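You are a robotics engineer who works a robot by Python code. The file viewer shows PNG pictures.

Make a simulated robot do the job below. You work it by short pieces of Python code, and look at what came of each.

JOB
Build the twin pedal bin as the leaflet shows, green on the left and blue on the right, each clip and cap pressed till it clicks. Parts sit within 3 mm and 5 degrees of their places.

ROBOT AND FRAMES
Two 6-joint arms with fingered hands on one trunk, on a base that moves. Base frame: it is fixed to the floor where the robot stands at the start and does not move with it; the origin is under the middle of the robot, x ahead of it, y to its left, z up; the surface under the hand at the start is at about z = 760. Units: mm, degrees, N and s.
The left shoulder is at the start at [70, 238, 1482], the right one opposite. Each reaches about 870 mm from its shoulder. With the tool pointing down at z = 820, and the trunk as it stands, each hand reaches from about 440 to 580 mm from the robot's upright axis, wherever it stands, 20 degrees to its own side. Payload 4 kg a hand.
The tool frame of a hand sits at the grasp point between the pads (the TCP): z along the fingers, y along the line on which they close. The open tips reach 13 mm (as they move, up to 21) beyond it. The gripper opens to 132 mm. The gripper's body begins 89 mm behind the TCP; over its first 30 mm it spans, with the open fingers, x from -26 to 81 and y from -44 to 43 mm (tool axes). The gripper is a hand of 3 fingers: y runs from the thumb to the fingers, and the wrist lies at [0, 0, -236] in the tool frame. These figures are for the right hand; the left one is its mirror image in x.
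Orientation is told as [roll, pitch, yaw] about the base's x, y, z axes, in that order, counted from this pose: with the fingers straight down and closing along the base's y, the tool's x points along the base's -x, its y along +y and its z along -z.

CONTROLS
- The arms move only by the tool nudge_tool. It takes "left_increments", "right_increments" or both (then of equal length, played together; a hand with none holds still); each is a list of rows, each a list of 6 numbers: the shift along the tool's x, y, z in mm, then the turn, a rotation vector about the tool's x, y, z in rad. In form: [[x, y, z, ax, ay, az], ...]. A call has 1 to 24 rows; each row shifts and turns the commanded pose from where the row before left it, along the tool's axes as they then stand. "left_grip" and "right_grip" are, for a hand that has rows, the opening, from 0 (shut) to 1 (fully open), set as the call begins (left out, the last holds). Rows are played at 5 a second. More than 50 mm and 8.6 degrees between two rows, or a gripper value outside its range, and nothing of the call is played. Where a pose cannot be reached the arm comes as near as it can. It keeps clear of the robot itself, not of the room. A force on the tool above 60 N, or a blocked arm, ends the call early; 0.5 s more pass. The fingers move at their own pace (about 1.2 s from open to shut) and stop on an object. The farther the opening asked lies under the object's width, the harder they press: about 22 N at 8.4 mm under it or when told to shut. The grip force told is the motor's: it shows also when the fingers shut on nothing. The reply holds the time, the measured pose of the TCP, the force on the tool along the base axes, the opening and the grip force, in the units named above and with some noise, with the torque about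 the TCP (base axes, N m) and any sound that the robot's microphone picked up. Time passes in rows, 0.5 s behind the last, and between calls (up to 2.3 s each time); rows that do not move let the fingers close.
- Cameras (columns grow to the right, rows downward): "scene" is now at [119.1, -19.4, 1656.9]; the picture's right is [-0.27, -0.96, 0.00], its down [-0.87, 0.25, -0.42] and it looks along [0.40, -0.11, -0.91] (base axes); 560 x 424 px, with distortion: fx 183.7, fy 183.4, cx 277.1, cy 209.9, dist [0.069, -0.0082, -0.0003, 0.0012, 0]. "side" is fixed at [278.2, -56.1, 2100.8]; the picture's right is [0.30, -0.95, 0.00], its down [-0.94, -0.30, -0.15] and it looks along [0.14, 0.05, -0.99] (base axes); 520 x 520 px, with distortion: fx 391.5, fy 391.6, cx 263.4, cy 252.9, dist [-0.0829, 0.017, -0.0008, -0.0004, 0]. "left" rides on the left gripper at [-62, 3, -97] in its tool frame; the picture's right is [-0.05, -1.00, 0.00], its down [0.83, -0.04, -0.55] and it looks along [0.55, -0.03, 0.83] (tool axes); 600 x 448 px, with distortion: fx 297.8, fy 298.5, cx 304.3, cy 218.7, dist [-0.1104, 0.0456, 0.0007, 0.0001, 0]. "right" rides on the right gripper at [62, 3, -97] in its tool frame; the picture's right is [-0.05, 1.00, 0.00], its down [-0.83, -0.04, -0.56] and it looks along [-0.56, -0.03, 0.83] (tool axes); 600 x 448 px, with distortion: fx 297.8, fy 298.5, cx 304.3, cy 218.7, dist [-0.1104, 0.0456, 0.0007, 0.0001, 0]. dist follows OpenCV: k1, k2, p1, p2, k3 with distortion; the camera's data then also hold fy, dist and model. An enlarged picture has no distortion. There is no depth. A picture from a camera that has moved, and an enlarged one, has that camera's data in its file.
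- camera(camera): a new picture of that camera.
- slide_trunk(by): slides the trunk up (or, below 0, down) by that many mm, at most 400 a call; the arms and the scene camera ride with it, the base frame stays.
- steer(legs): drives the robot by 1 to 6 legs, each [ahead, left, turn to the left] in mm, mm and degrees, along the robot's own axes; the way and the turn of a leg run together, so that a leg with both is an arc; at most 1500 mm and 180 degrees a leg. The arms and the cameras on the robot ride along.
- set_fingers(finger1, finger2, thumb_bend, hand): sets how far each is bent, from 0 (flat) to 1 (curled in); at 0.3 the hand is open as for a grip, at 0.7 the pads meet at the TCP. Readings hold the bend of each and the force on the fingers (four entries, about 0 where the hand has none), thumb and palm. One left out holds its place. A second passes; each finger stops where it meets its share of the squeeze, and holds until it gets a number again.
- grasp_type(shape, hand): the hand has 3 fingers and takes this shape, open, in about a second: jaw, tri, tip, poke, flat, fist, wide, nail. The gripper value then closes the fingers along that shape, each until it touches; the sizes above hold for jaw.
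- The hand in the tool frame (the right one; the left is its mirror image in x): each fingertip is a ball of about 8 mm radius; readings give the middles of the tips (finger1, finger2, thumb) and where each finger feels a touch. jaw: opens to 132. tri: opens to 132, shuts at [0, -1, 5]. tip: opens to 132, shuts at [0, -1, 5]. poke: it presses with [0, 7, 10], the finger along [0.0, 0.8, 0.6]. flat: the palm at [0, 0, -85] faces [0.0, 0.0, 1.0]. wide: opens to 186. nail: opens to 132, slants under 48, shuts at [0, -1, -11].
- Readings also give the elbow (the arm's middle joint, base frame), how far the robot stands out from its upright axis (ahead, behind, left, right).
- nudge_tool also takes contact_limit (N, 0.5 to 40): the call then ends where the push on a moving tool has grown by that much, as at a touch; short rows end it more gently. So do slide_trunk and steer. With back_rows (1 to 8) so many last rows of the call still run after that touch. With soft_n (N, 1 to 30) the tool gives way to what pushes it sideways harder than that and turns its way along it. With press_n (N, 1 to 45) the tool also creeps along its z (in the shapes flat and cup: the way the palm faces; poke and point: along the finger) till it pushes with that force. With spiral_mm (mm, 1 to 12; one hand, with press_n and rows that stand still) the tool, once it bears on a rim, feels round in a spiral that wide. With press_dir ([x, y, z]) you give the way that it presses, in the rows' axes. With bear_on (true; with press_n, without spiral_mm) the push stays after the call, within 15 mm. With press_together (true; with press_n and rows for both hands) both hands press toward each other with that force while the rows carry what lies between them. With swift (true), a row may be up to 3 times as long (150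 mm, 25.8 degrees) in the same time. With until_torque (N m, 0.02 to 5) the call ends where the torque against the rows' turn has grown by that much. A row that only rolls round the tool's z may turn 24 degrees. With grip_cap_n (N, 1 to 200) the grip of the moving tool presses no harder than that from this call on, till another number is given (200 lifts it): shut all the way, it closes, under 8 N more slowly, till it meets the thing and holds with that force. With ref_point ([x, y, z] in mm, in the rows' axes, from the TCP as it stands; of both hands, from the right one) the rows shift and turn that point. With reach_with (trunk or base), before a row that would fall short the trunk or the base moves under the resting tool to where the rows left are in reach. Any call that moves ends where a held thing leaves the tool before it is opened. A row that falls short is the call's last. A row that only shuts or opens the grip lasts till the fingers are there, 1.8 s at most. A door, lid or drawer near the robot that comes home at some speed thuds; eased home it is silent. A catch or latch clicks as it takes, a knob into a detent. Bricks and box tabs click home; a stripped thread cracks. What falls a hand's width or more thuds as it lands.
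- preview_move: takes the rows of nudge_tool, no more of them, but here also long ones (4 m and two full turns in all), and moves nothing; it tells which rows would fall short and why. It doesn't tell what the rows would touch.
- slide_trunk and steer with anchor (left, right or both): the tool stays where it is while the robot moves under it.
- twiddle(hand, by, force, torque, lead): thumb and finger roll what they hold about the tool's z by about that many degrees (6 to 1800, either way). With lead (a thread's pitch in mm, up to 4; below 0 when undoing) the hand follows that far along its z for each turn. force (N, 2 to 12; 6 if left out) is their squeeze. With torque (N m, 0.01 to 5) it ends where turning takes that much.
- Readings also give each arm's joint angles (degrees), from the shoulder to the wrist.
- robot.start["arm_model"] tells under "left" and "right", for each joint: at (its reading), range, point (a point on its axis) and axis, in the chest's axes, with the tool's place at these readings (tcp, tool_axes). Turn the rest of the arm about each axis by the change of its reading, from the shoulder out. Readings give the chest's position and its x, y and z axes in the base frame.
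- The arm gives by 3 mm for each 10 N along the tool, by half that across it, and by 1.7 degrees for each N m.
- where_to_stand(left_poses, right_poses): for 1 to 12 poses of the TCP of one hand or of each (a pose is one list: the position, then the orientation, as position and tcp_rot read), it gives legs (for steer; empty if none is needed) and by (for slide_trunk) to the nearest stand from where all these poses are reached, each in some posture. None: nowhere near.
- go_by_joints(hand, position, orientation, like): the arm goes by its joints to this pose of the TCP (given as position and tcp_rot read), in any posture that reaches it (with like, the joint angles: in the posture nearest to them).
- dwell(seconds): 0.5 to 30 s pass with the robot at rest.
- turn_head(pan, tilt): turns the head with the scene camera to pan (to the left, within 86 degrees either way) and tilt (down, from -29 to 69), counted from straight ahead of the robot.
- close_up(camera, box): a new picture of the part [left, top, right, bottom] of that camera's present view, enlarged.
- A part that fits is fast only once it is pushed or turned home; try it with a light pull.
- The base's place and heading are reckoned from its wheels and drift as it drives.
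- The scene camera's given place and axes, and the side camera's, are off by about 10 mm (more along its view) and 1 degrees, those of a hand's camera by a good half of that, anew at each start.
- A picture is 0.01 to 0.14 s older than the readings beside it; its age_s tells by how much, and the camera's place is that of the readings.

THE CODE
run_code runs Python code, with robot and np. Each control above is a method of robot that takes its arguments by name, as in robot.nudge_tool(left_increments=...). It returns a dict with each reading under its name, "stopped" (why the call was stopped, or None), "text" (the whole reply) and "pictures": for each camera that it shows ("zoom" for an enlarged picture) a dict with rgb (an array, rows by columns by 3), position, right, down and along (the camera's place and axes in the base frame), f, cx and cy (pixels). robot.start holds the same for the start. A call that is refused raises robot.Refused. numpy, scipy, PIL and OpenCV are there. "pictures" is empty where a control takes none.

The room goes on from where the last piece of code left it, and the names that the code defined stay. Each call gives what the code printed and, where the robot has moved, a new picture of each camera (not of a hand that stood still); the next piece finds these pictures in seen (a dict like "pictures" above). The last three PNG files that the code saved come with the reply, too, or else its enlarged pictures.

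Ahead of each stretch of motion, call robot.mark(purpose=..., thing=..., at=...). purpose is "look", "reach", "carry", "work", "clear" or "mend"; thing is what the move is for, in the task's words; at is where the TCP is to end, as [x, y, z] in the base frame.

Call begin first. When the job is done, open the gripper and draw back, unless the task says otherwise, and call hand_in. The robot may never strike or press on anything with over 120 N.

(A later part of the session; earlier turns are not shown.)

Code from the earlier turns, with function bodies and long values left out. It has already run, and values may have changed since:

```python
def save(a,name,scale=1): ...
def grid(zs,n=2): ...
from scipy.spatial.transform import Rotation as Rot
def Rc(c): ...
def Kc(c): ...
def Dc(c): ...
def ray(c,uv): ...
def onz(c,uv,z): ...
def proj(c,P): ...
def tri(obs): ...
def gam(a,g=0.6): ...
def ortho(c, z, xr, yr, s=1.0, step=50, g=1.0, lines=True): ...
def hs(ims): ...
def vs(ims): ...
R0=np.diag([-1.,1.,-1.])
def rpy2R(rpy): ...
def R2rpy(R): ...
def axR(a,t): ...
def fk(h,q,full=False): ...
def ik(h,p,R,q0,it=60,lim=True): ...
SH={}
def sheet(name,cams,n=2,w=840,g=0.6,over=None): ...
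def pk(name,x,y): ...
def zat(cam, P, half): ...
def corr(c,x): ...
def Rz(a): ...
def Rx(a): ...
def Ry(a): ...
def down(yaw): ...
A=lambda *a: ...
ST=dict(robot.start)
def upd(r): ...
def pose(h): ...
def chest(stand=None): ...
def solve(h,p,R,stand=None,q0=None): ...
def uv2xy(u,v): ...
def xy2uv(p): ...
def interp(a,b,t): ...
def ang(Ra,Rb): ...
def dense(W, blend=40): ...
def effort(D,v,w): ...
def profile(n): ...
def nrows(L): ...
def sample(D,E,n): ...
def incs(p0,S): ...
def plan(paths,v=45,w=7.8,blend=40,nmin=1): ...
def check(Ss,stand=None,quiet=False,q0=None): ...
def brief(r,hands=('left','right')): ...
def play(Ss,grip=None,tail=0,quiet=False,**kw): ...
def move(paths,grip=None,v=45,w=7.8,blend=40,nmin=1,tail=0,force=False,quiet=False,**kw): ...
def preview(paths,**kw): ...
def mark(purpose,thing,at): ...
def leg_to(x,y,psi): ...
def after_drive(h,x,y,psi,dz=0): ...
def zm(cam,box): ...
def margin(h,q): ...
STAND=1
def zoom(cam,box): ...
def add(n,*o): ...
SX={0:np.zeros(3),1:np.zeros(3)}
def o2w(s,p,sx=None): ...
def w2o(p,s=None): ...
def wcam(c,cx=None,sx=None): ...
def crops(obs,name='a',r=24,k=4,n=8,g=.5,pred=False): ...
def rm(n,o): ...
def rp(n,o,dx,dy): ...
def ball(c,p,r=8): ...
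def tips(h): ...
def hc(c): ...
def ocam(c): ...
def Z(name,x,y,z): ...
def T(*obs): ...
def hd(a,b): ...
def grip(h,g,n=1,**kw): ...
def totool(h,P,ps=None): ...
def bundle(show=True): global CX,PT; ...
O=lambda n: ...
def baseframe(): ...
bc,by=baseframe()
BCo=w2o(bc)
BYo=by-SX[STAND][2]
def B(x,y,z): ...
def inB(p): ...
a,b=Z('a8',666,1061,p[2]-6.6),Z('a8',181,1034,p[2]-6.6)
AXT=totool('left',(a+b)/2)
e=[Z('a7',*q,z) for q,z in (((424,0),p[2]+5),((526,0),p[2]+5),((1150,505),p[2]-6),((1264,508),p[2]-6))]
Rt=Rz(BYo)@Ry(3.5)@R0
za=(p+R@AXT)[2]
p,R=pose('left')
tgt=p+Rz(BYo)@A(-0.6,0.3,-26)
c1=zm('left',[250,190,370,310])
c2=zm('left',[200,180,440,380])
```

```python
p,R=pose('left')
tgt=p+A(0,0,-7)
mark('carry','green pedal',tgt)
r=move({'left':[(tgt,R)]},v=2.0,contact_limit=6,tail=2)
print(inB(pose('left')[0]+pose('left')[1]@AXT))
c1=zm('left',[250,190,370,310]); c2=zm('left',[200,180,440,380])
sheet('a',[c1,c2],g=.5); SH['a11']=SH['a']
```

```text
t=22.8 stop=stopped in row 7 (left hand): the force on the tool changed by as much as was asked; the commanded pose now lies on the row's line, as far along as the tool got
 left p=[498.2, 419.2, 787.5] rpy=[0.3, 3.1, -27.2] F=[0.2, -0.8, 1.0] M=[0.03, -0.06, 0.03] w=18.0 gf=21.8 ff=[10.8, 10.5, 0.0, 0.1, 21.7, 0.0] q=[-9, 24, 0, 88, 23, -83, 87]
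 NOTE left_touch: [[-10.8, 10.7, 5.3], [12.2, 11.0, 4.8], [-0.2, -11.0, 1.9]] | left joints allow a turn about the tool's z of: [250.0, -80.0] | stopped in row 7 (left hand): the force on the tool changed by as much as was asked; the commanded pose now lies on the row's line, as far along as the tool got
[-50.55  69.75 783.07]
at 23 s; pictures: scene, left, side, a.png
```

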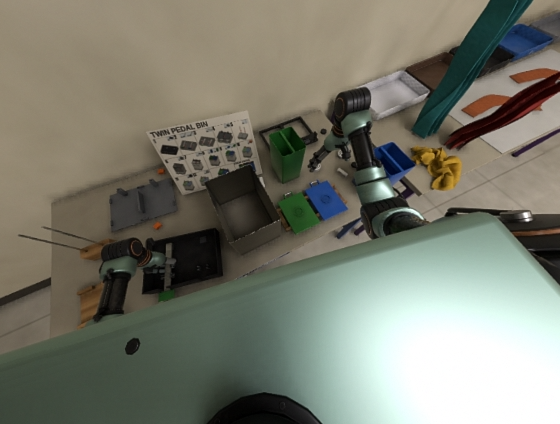

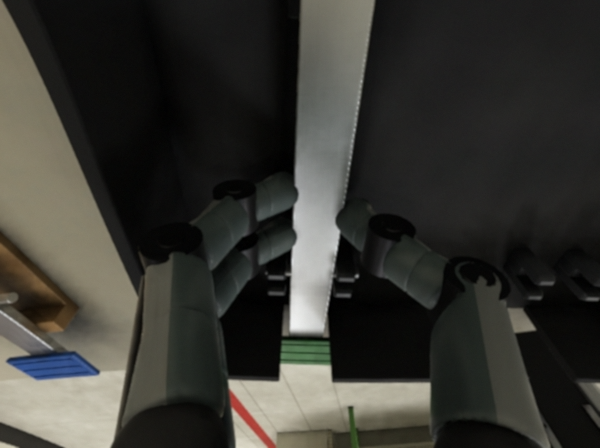

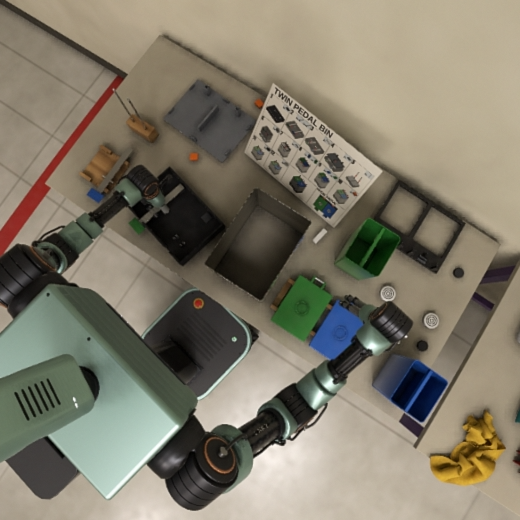

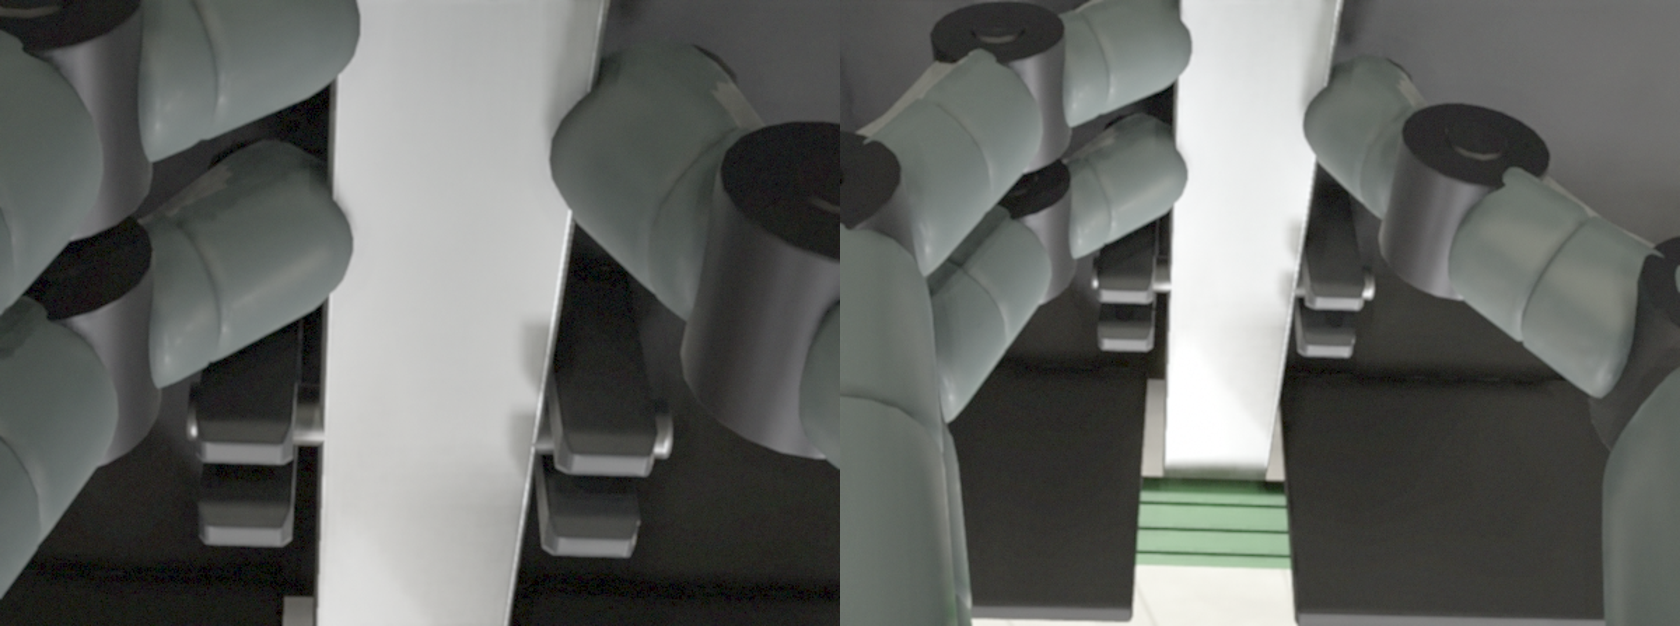

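```python
e=[Z('a4',*q,789) for q in ((992,0),(1183,0),(882,800),(1023,800))]
yb=hd((e[2]+e[3])/2,(e[0]+e[1])/2); db=Rz(yb)@A(1,0,0)
ax=Z('a4',824,494,785.2); c0=(e[2]+e[3])/2; ax=c0+db*((ax-c0)@db); print(ax,yb)
GP=ax+34*db; GP[2]=789
p,R=pose('left')
mark('clear','green pedal',p+[0,0,70])
grip('left',0.30)
mark('reach','blue pedal',GP+[0,0,32])
r=move({'left':[(p+[0,0,72],down(BYo),30),(GP+[0,0,70],down(yb),30),(GP+[0,0,32],down(yb))]},v=40,grip={'left':0.33})
c1=zm('left',[0,0,600,448]); c2=zm('left',[200,180,440,360]); c3=zat('side',B(-20,70,790),130); c4=zat('scene',B(-20,70,790),160)
sheet('a',[c1,c2,c3,c4],g=[.8,.8,.5,.5]); SH['a12']=SH['a']
```

```text
[522.83 634.74 789.  ] -13.96452342924689
t=24.0 stop=None
 left p=[498.2, 419.5, 787.1] rpy=[0.3, 3.1, -27.3] F=[-0.7, 0.4, -0.6] M=[0.0, 0.01, -0.03] w=39.1 gf=0.1 ff=[0.0, 0.1, 0.0, 0.0, 0.1, 0.0] q=[-9, 24, 0, 88, 24, -83, 87]
 NOTE left_mean force: [0.22, -0.28, 0.62] | right_mean force: [0.1, 0.06, -0.03] | left joints allow a turn about the tool's z of: [250.0, -80.0]
  tips [[-11.7, 27.9, 4.9], [12.2, 27.1, 5.1], [0.5, -27.9, 4.0]] bend [0.58, 0.58, 0.58]
t=26.4 stop=None
 left p=[558.3, 625.7, 821.3] rpy=[0.1, 0.0, -13.9] F=[-0.1, -1.0, 0.7] M=[0.0, 0.01, -0.03] w=43.2 gf=0.1 ff=[0.0, 0.0, 0.0, 0.1, 0.1, 0.0] q=[-13, 52, 0, 71, 58, -65, 84]
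 NOTE left joints allow a turn about the tool's z of: [250.0, -80.0]
at 26 s; pictures: scene, left, side, a.png
```

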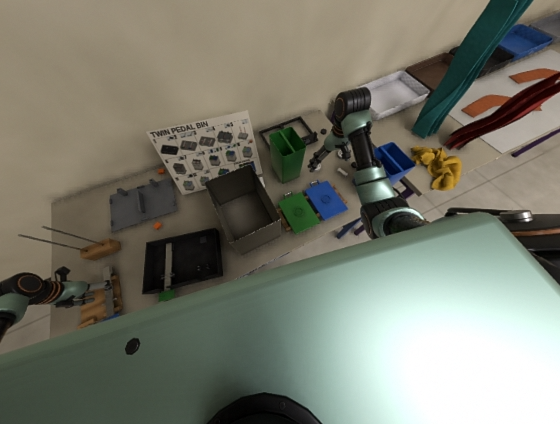

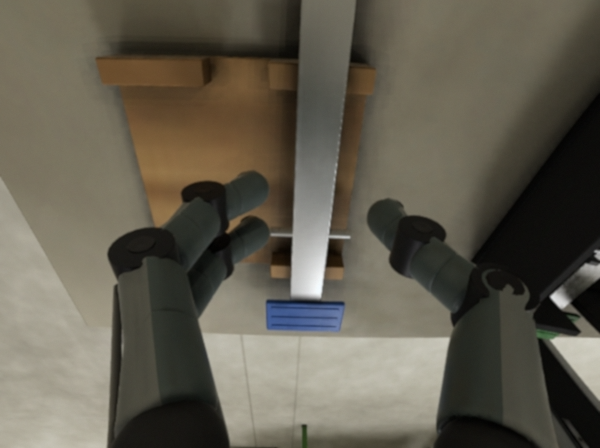

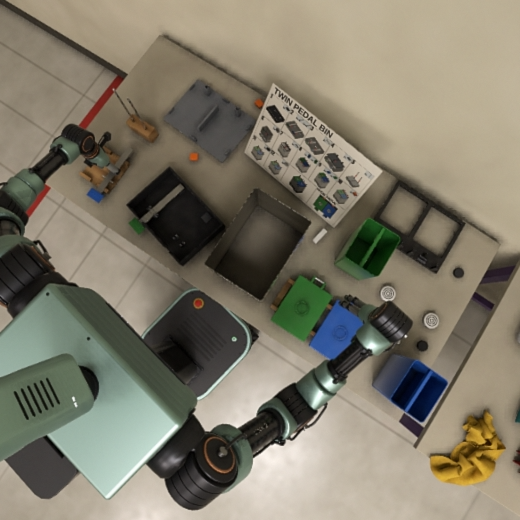

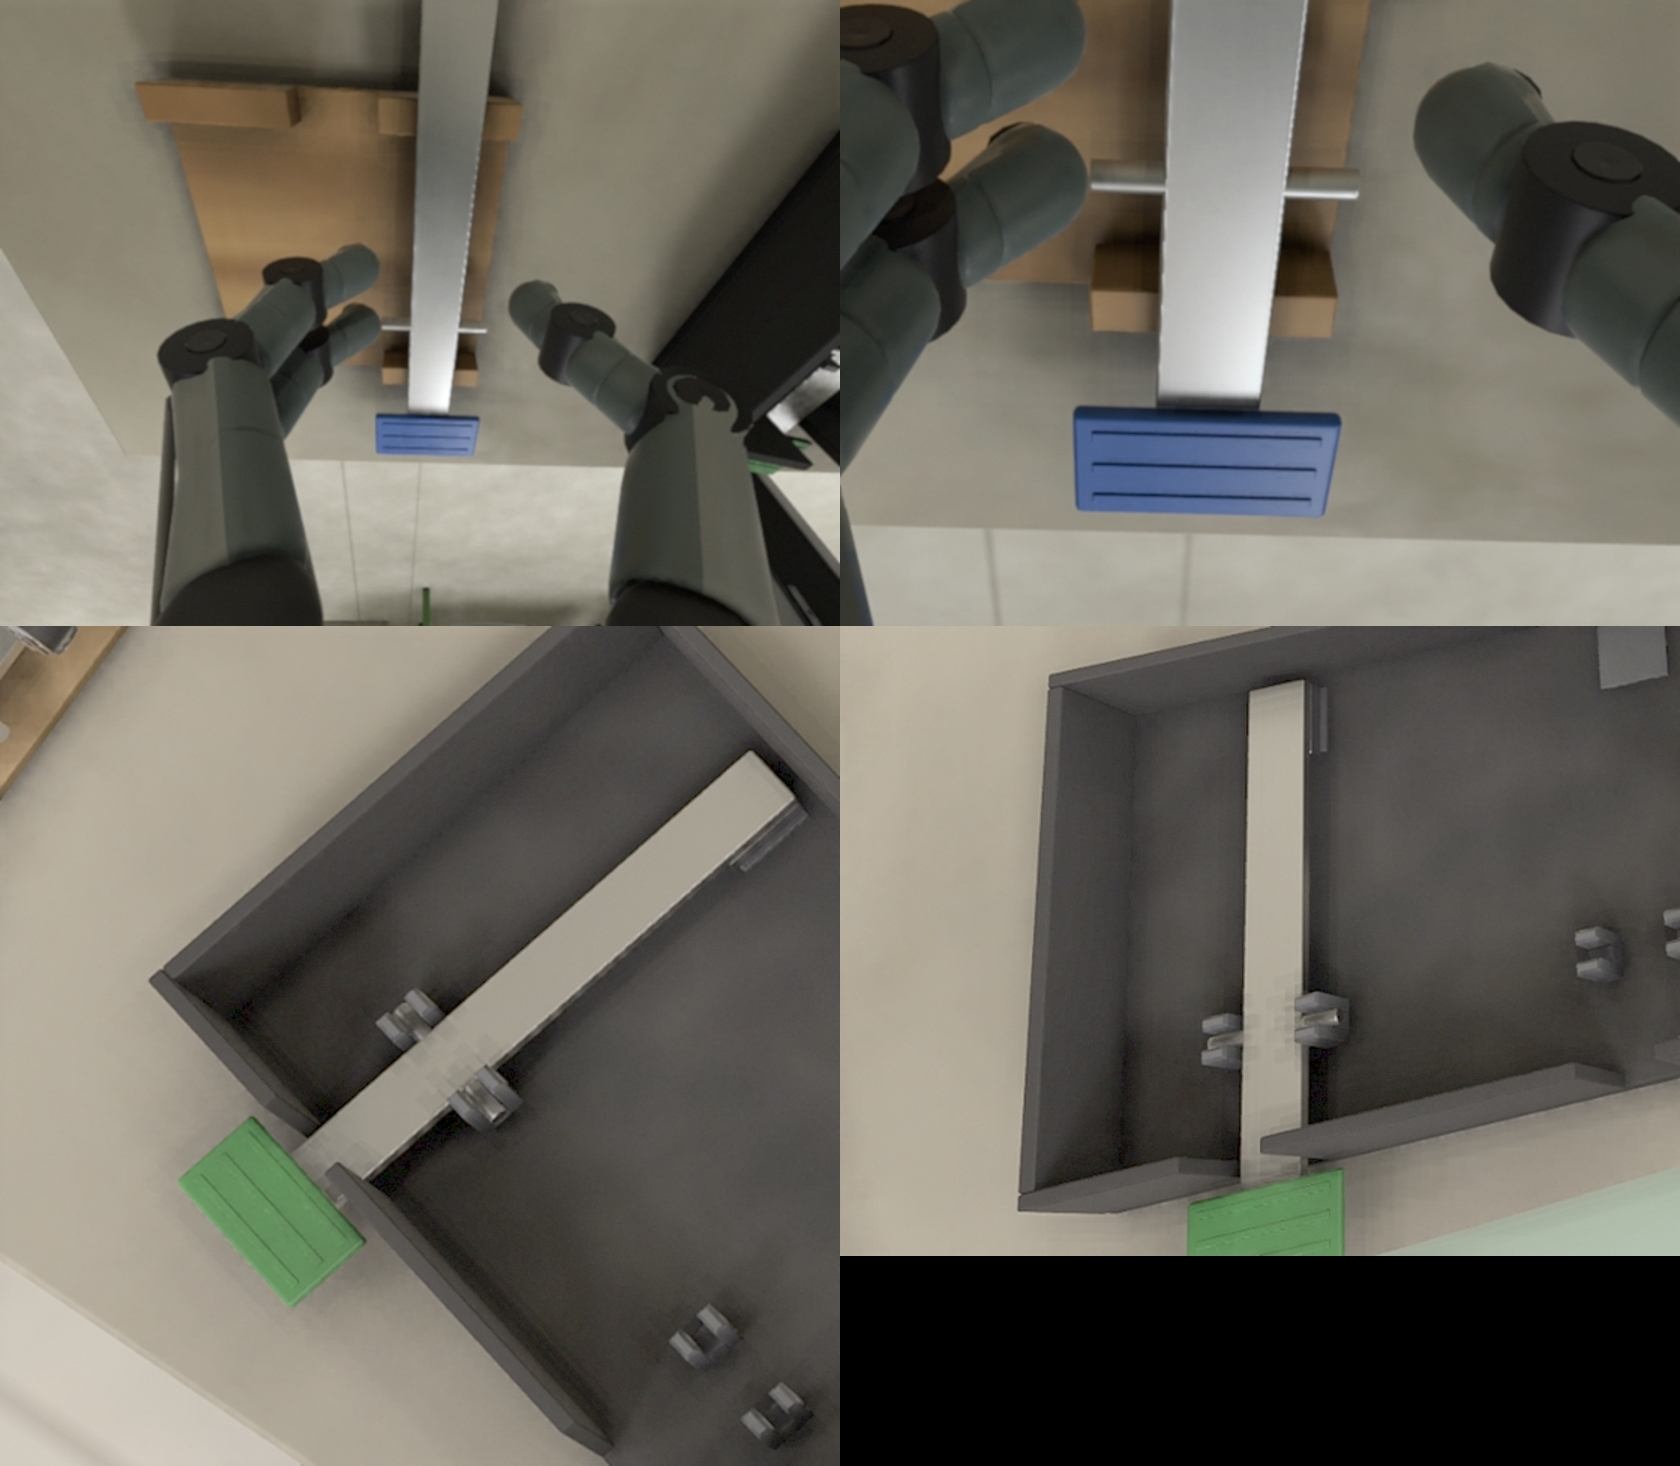

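```python
a,b=Z('a12',1359,185,785.2),Z('a12',1090,176,785.2); ax=(a+b)/2
e=[Z('a12',*q,789) for q in ((422,0),(497,0),(1160,385),(1262,388))]; yb=hd((e[2]+e[3])/2,(e[0]+e[1])/2); print(ax,yb,np.linalg.norm(a-b))
a0,b0=Z('a5',1357,178,785.2),Z('a5',1087,171,785.2); print('green was',(a0+b0)/2)
GP=ax+35*(Rz(yb)@A(1,0,0)); GP[2]=788.6
mark('reach','blue pedal',GP)
r=move({'left':[(GP,down(yb))]},v=18)
r=grip('left',0)
c=zm('left',[200,180,440,360]); sheet('b',[c],g=.8); SH['b13']=SH['b']
p0,R0h=pose('left'); AXT=totool('left',ax); print(AXT)
Rb=down(BYo); tgt=B(-50,-69.5,854)-Rb@AXT
W={'left':[(p0+[0,0,72],R0h,35),(tgt,Rb)]}
check(plan(W,v=40)); print(solve('left',tgt-[0,0,70],Rb))
mark('carry','blue pedal',tgt)
r=move(W,v=40)
c1=zm('left',[0,0,600,448]); c2=zm('left',[200,180,440,360]); c3=zm('left',[250,190,370,310]); c4=zm('left',[60,160,220,320])
sheet('a',[c1,c2,c3,c4],g=.5); SH['a13']=SH['a']
```

```text
[523.85 632.61 785.2 ] -13.958179138996748 47.371958956866294
green was [543.06 709.32 785.2 ]
t=28.0 stop=None
 left p=[558.5, 624.3, 789.4] rpy=[0.1, -0.1, -13.9] F=[-0.3, -0.2, -0.1] M=[-0.03, -0.03, -0.01] w=43.2 gf=0.1 ff=[0.1, 0.0, 0.0, 0.1, 0.0, 0.0] q=[-8, 47, 0, 63, 53, -64, 79]
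 NOTE left joints allow a turn about the tool's z of: [250.0, -90.0]
t=29.9 stop=None
 left p=[558.0, 624.4, 788.5] rpy=[0.1, -0.1, -13.9] F=[0.3, 0.2, -0.2] M=[0.04, 0.03, -0.01] w=19.4 gf=21.9 ff=[10.1, 10.2, 0.0, 0.0, 20.2, 0.1] q=[-8, 47, 0, 63, 53, -64, 79]
 NOTE left_mean force: [0.11, 0.14, 0.06] | left_touch: [[-11.1, 11.8, 4.2], [12.4, 12.5, 5.4], [-0.4, -10.2, 2.9]] | right_mean force: [0.15, 0.0, -0.01] | left joints allow a turn about the tool's z of: [250.0, -90.0]
  tips [[-12.7, 16.7, 5.7], [13.0, 16.8, 5.5], [0.1, -16.1, 2.4]] bend [0.65, 0.65, 0.65]
[35.13 -0.24  3.24]
left rows 13 margins [27, 22, 17, 19, 23, 28, 34, 29, 24, 21, 18, 18, 18] dq 9 q [-14.   1.   0. 111.   1. -97.  87.]
(array([-12.78,   0.92,   0.  ,  97.53,   0.81, -84.81,  87.17]), np.float64(0.00045550366021979654))
t=33.6 stop=None
 left p=[428.6, 297.3, 858.2] rpy=[-0.2, 0.1, -27.7] F=[-0.3, 0.8, -1.6] M=[-0.06, 0.01, 0.03] w=19.0 gf=22.4 ff=[10.1, 9.8, 0.0, 0.0, 19.7, 0.1] q=[-15, 2, 0, 112, 2, -98, 88]
 NOTE left_touch: [[-10.9, 10.9, 4.5], [12.6, 11.9, 5.0], [0.1, -9.7, 2.9]] | left joints allow a turn about the tool's z of: [260.0, -80.0]
at 34 s; pictures: scene, left, side, b.png, a.png
```

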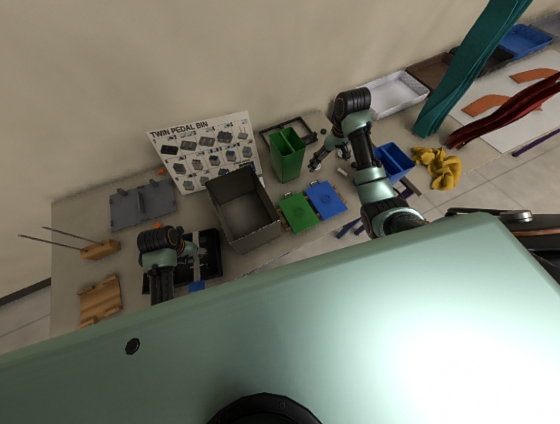

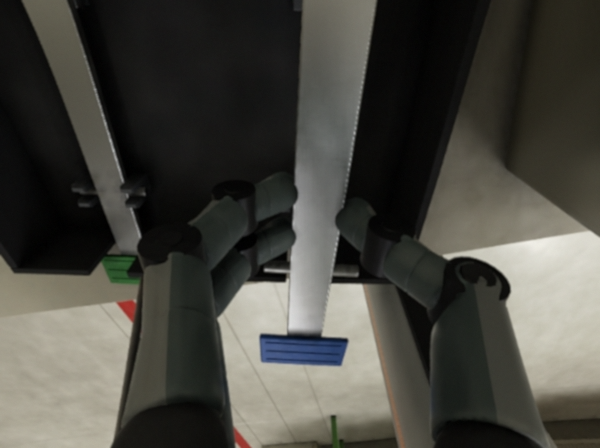

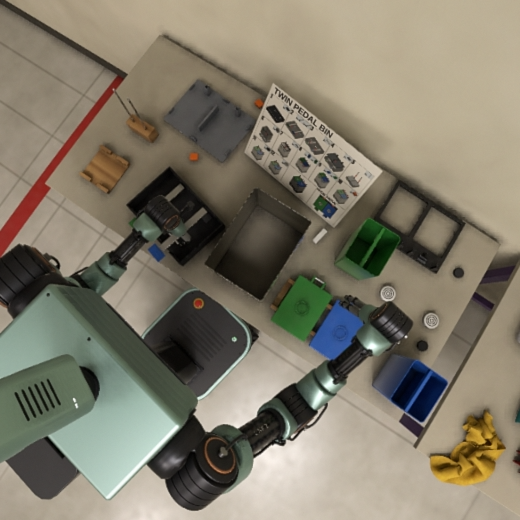

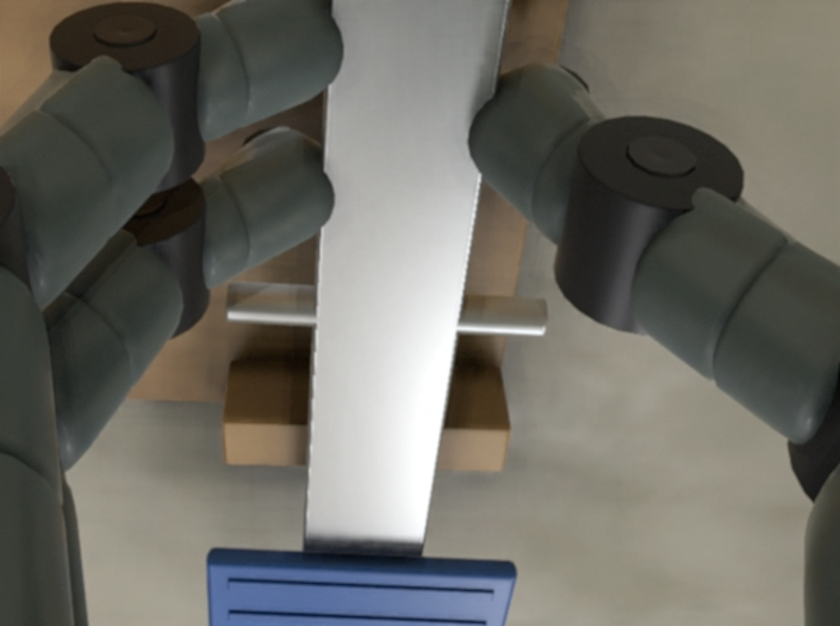

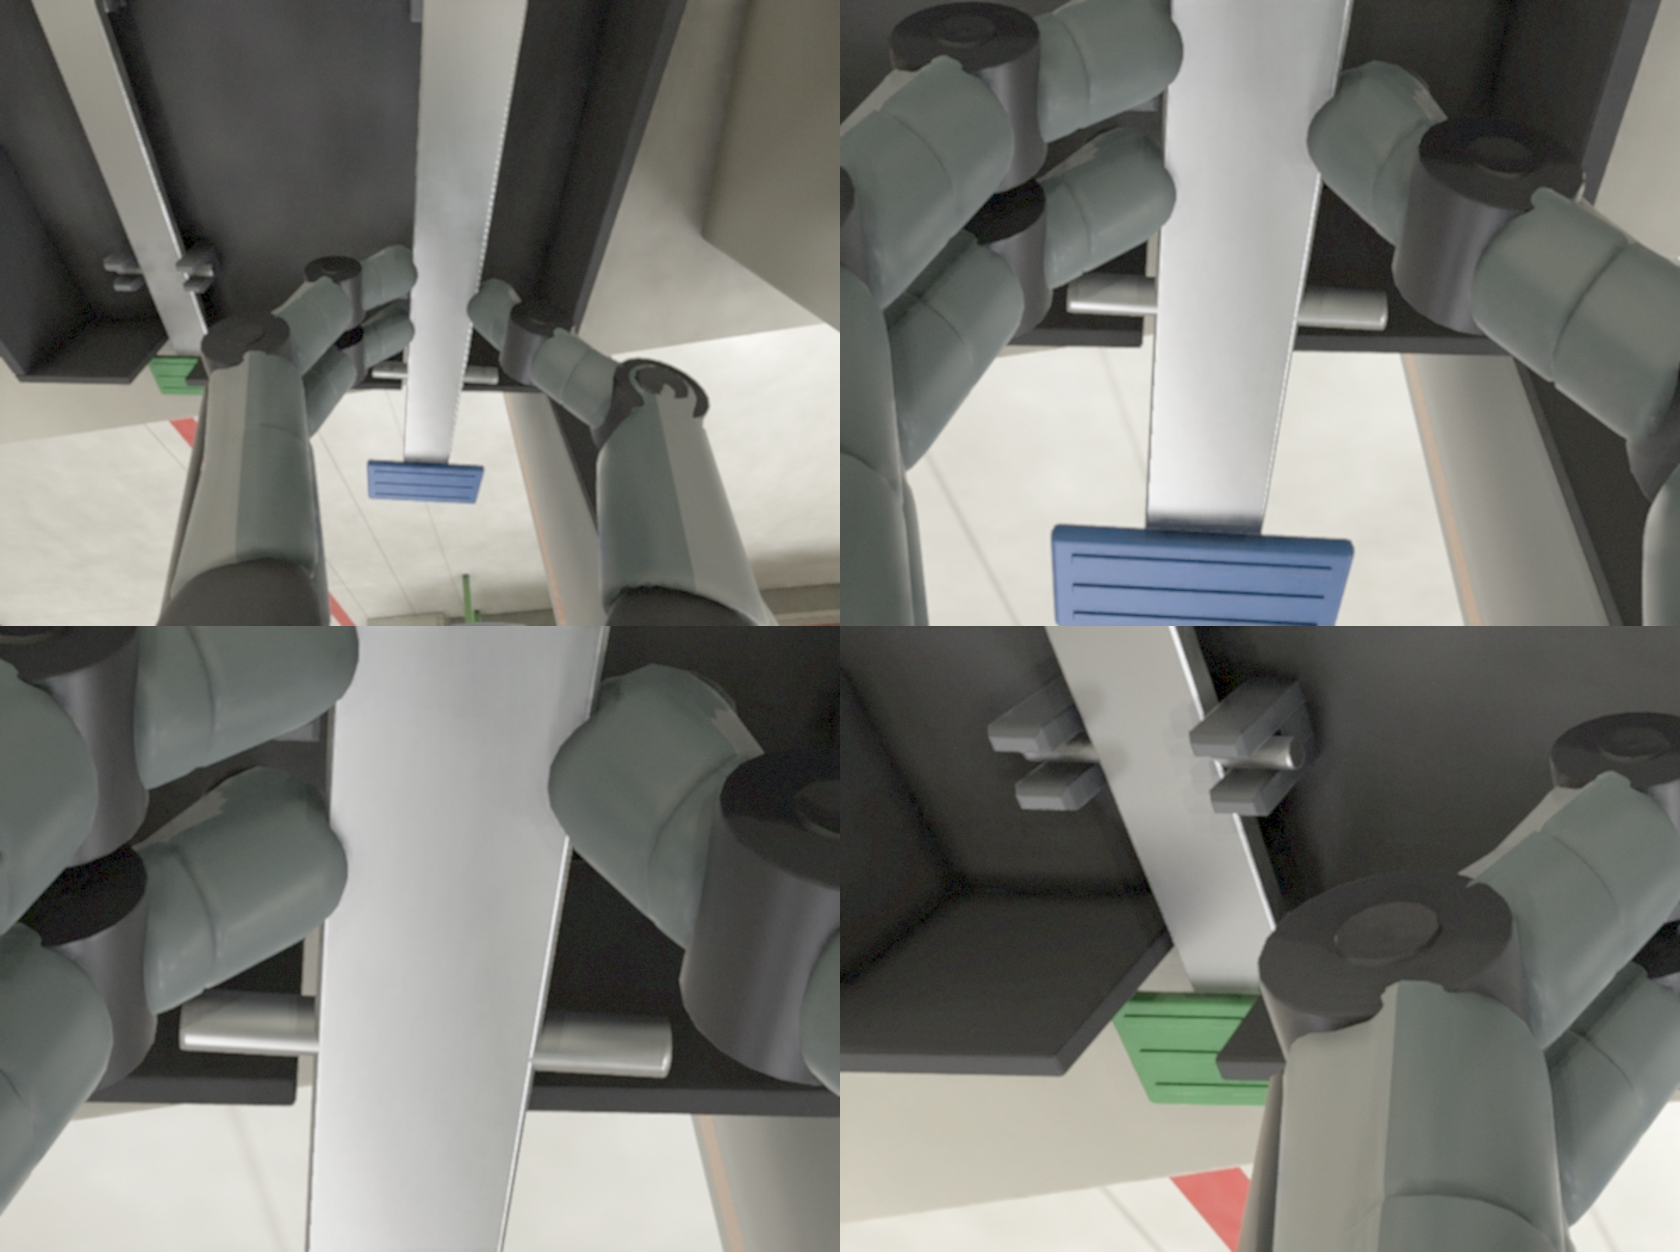

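```python
p,R=pose('left')
a,b=Z('a13',672,1048,p[2]-5.3),Z('a13',180,1019,p[2]-5.3); print(np.linalg.norm(a-b),inB(a),inB(b))
AXT=totool('left',(a+b)/2); print(AXT)
print('notch',inB(Z('a13',295,1104,817.5)),inB(Z('a13',1061,1075,817.5)),'forksL',[inB(Z('a13',*q,791.5)) for q in ((1010,743),(1040,802),(1213,749),(1231,807))])
Rt=Rz(BYo)@Ry(3.0)@R0
tgt=B(-50,-69.3,800)-Rt@AXT
mark('carry','blue pedal',tgt)
r=move({'left':[(tgt+[0,0,32],Rt,10),(tgt,Rt)]},v=16,contact_limit=4)
print(inB(pose('left')[0]+pose('left')[1]@AXT))
c1=zm('left',[250,190,370,310]); c2=zm('left',[200,180,440,380])
sheet('a',[c1,c2],g=.5); SH['a14']=SH['a']
```

```text
47.89299683244747 [-51.15 -93.41 852.9 ] [-49.06 -45.56 852.9 ]
[33.47 -0.53  5.36]
notch [-97.25 -55.68 817.5 ] [-98.14  83.92 817.5 ] forksL [array([-43.94,  88.15, 791.5 ]), array([-55.93,  87.65, 791.5 ]), array([-43.71,  53.47, 791.5 ]), array([-55.63,  53.82, 791.5 ])]
t=36.2 stop=None
 left p=[426.9, 296.7, 802.5] rpy=[0.0, 2.8, -27.7] F=[-0.2, 0.6, -1.5] M=[0.01, -0.03, 0.01] w=19.0 gf=22.4 ff=[10.1, 9.7, 0.1, 0.0, 19.7, 0.0] q=[-12, 1, 0, 100, 1, -90, 87]
 NOTE left_touch: [[-10.8, 11.1, 5.2], [12.0, 12.0, 4.8], [0.3, -10.0, 2.8]] | left joints allow a turn about the tool's z of: [260.0, -80.0]
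[-51.54 -70.79 798.78]
at 36 s; pictures: scene, left, side, a.png
```

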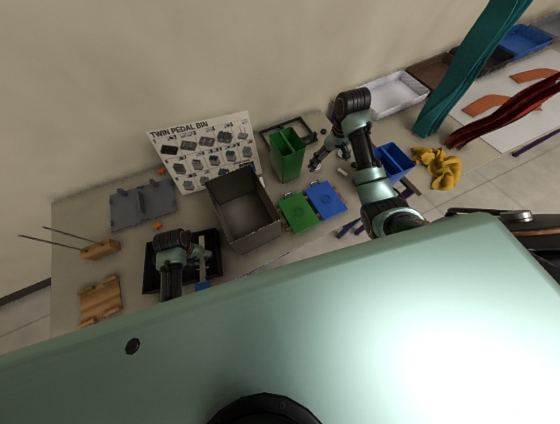

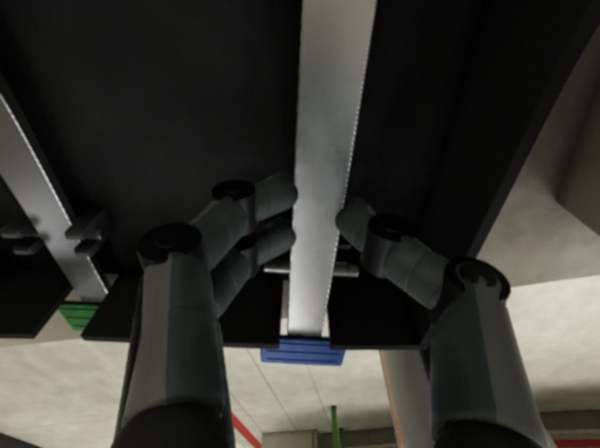

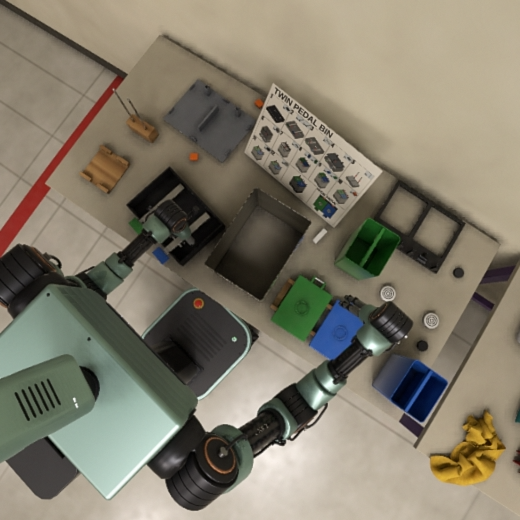

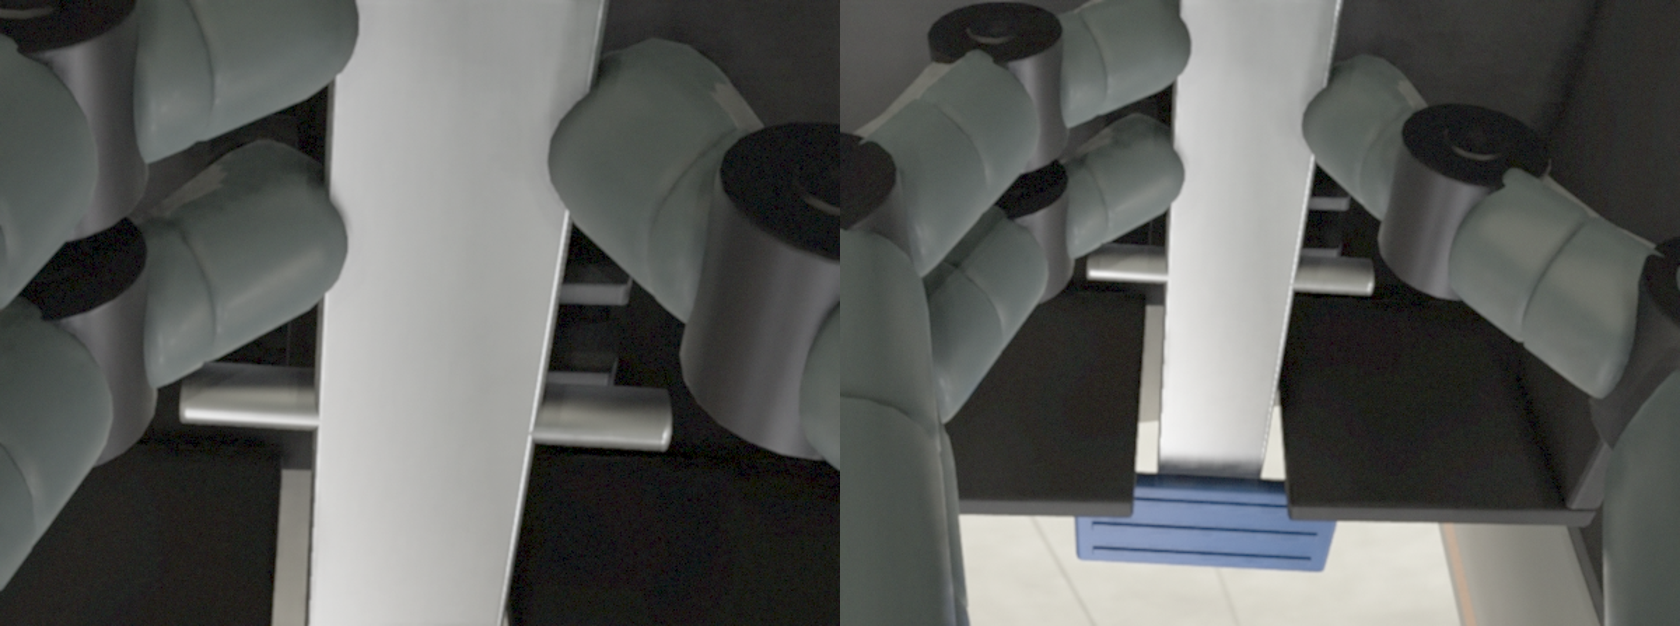

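```python
p,R=pose('left'); za=(p+R@AXT)[2]
print('axle',inB(Z('a14',672,421,za)),inB(Z('a14',180,394,za)),za)
print('fork',[inB(Z('a14',*q,791.5)) for q in ((595,289),(582,372),(631,288),(615,372))])
print('notch',inB(Z('a14',1132,516,817.5)),inB(Z('a14',1291,520,817.5)))
rel=[]
for k in ('a4','a5','a6','a7','a9','a10','a11','a12','b13','a13','a14'):
    c=SH[k][0][0]; hp,hR=c['hand']['left']
    rel.append((hR.T@(c['position']-hp),Rc(c)@hR)); print(k,rel[-1][0],np.degrees(Rot.from_matrix(rel[0][1].T@rel[-1][1]).as_rotvec()))
```

```text
axle [-52.97 -95.   798.78] [-51.28 -46.64 798.78] 798.7811480576654
fork [array([-42.41, -86.82, 791.5 ]), array([-53.82, -86.94, 791.5 ]), array([-42.13, -90.34, 791.5 ]), array([-53.68, -90.33, 791.5 ])]
notch [-96.63 -55.09 817.5 ] [-96.84 -83.92 817.5 ]
a4 [-61.7    4.45 -96.48] [0. 0. 0.]
a5 [-63.24   2.64 -97.94] [ 0.19  0.09 -0.15]
a6 [-62.44   4.53 -97.5 ] [0.14 0.13 0.01]
a7 [-62.37   3.23 -98.59] [ 0.16  0.1  -0.05]
a9 [-61.46   5.34 -98.12] [ 0.19  0.2  -0.02]
a10 [-62.54   3.06 -97.03] [ 0.13  0.18 -0.17]
a11 [-63.21   3.14 -96.74] [ 0.13  0.06 -0.09]
a12 [-62.53   3.49 -97.89] [ 0.    0.15 -0.04]
b13 [-63.31   2.71 -97.09] [0.07 0.02 0.05]
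a13 [-63.35   4.1  -96.73] [ 0.14 -0.03  0.02]
a14 [-63.63   4.26 -98.23] [0.14 0.14 0.09]
at 36 s; pictures: none, as the robot has not moved
```

```python
p,R=pose('left')
d=Rz(BYo)@A(3.7,1.5,0)
mark('carry','blue pedal',p+d+[0,0,-16])
r=move({'left':[(p+d+[0,0,-3],R,2),(p+d+[0,0,-18.5],R)]},v=3.0,contact_limit=6,tail=2)
print(inB(pose('left')[0]+pose('left')[1]@AXT))
c1=zm('left',[250,190,370,310]); c2=zm('left',[200,180,440,380])
sheet('a',[c1,c2],g=.5); SH['a15']=SH['a']
```

```text
t=39.0 stop=stopped in row 11 (left hand): the force on the tool changed by as much as was asked; the commanded pose now lies on the row's line, as far along as the tool got
 left p=[433.4, 296.8, 787.7] rpy=[0.0, 2.8, -27.6] F=[1.3, 0.1, 0.3] M=[0.06, -0.06, 0.02] w=19.0 gf=22.2 ff=[10.7, 9.8, 0.1, 0.0, 20.1, 0.0] q=[-11, 1, 0, 96, 1, -88, 87]
 NOTE left_mean force: [0.03, -0.02, 3.37] | left_touch: [[-11.6, 12.5, 4.9], [11.6, 12.0, 4.7], [-0.8, -10.3, 2.7]] | right_mean force: [-0.38, -0.06, 0.45] | left joints allow a turn about the tool's z of: [260.0, -80.0] | stopped in row 11 (left hand): the force on the tool changed by as much as was asked; the commanded pose now lies on the row's line, as far along as the tool got
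[-45.83 -67.74 783.98]
at 39 s; pictures: scene, left, side, a.png
```

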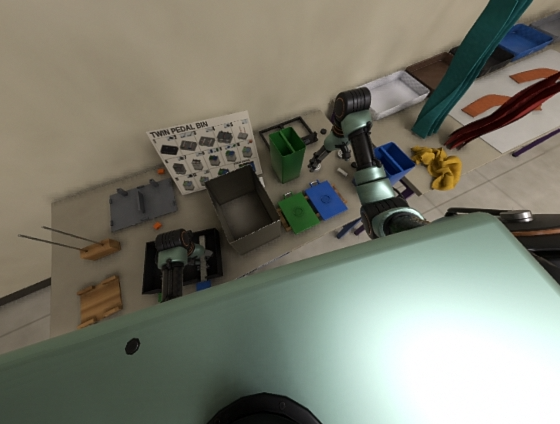

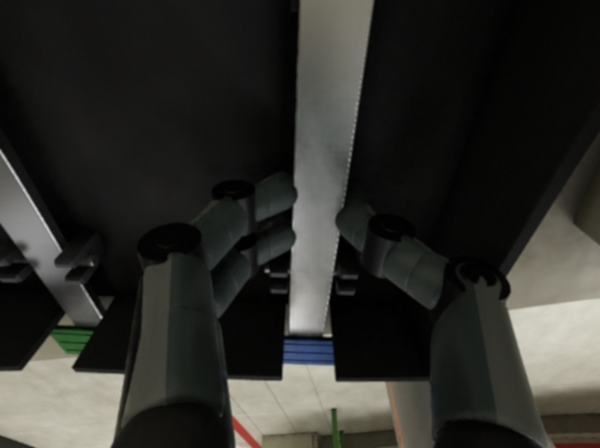

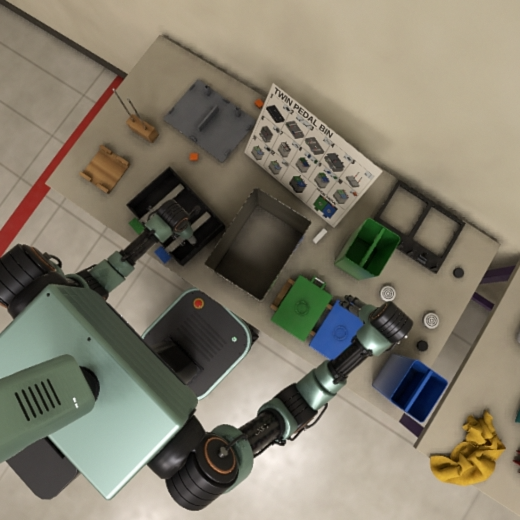

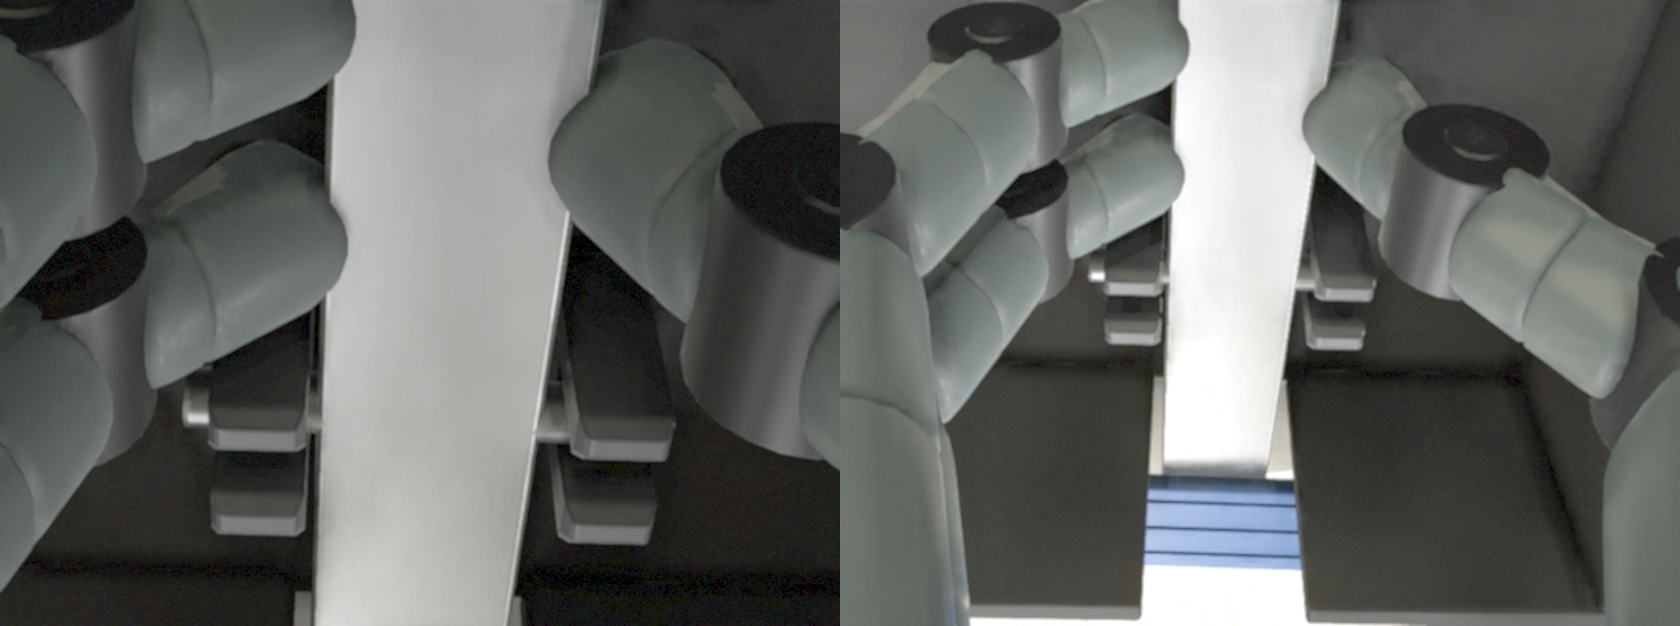

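```python
p,R=pose('left')
x0,y0,h0=ST['robot x, y, heading']
def rel(x,y,z): x0,y0,h0=ST['robot x, y, heading']; return A(x0,y0,0)+Rz(h0)@A(x,y,0)+A(0,0,z)
tp=rel(560,270,1000); print(tp)
W={'left':[(p+[0,0,80],down(BYo),40),(tp,down(-30))]}
check(plan(W))
mark('clear','blue pedal',tp)
grip('left',0.30)
r=move(W)
c1=zm('left',[0,150,600,448]); c2=zat('side',B(0,0,790),200); c3=zat('side',A(560,-160,800),150); c4=zat('scene',A(560,-160,800),200)
sheet('a',[c2,c3,c1,c4],g=[.5,.7,.5,.7]); SH['a16']=SH['a']
c1=zat('side',pose('right')[0]+[0,0,130],200); c2=zat('scene',pose('right')[0]+[0,0,130],220); c3=zat('side',pose('left')[0]+[0,0,130],200); c4=zat('scene',pose('left')[0]+[0,0,130],220)
sheet('b',[c1,c3,c2,c4],g=.8); SH['b16']=SH['b']
```

```text
[ 640.44  222.04 1000.  ]
left rows 10 margins [24, 20, 14, 10, 7, 4, 3, 2, 2, 2] dq 8 q [  31.    4.    0.   82.    4. -113.   84.]
t=40.3 stop=None
 left p=[433.2, 296.8, 787.6] rpy=[0.0, 2.8, -27.7] F=[-0.2, 0.3, 0.0] M=[-0.02, 0.03, 0.01] w=39.8 gf=0.0 ff=[0.1, 0.0, 0.0, 0.1, 0.1, 0.1] q=[-11, 1, 0, 96, 1, -88, 87]
 NOTE left_mean force: [0.1, 0.15, 0.21] | right_mean force: [0.02, 0.13, 0.1] | left joints allow a turn about the tool's z of: [260.0, -80.0]
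  tips [[-12.5, 27.2, 5.4], [11.2, 27.2, 5.2], [0.3, -29.4, 4.2]] bend [0.58, 0.58, 0.58]
t=42.8 stop=None
 left p=[640.2, 220.7, 999.8] rpy=[0.0, 0.1, -30.2] F=[0.3, 0.4, 0.2] M=[-0.01, -0.01, 0.02] w=40.2 gf=0.2 ff=[0.1, 0.0, 0.0, 0.0, 0.1, 0.0] q=[30, 4, 0, 83, 4, -114, 84]
 NOTE left joints allow a turn about the tool's z of: [250.0, -80.0]
at 43 s; pictures: scene, left, side, a.png, b.png
```

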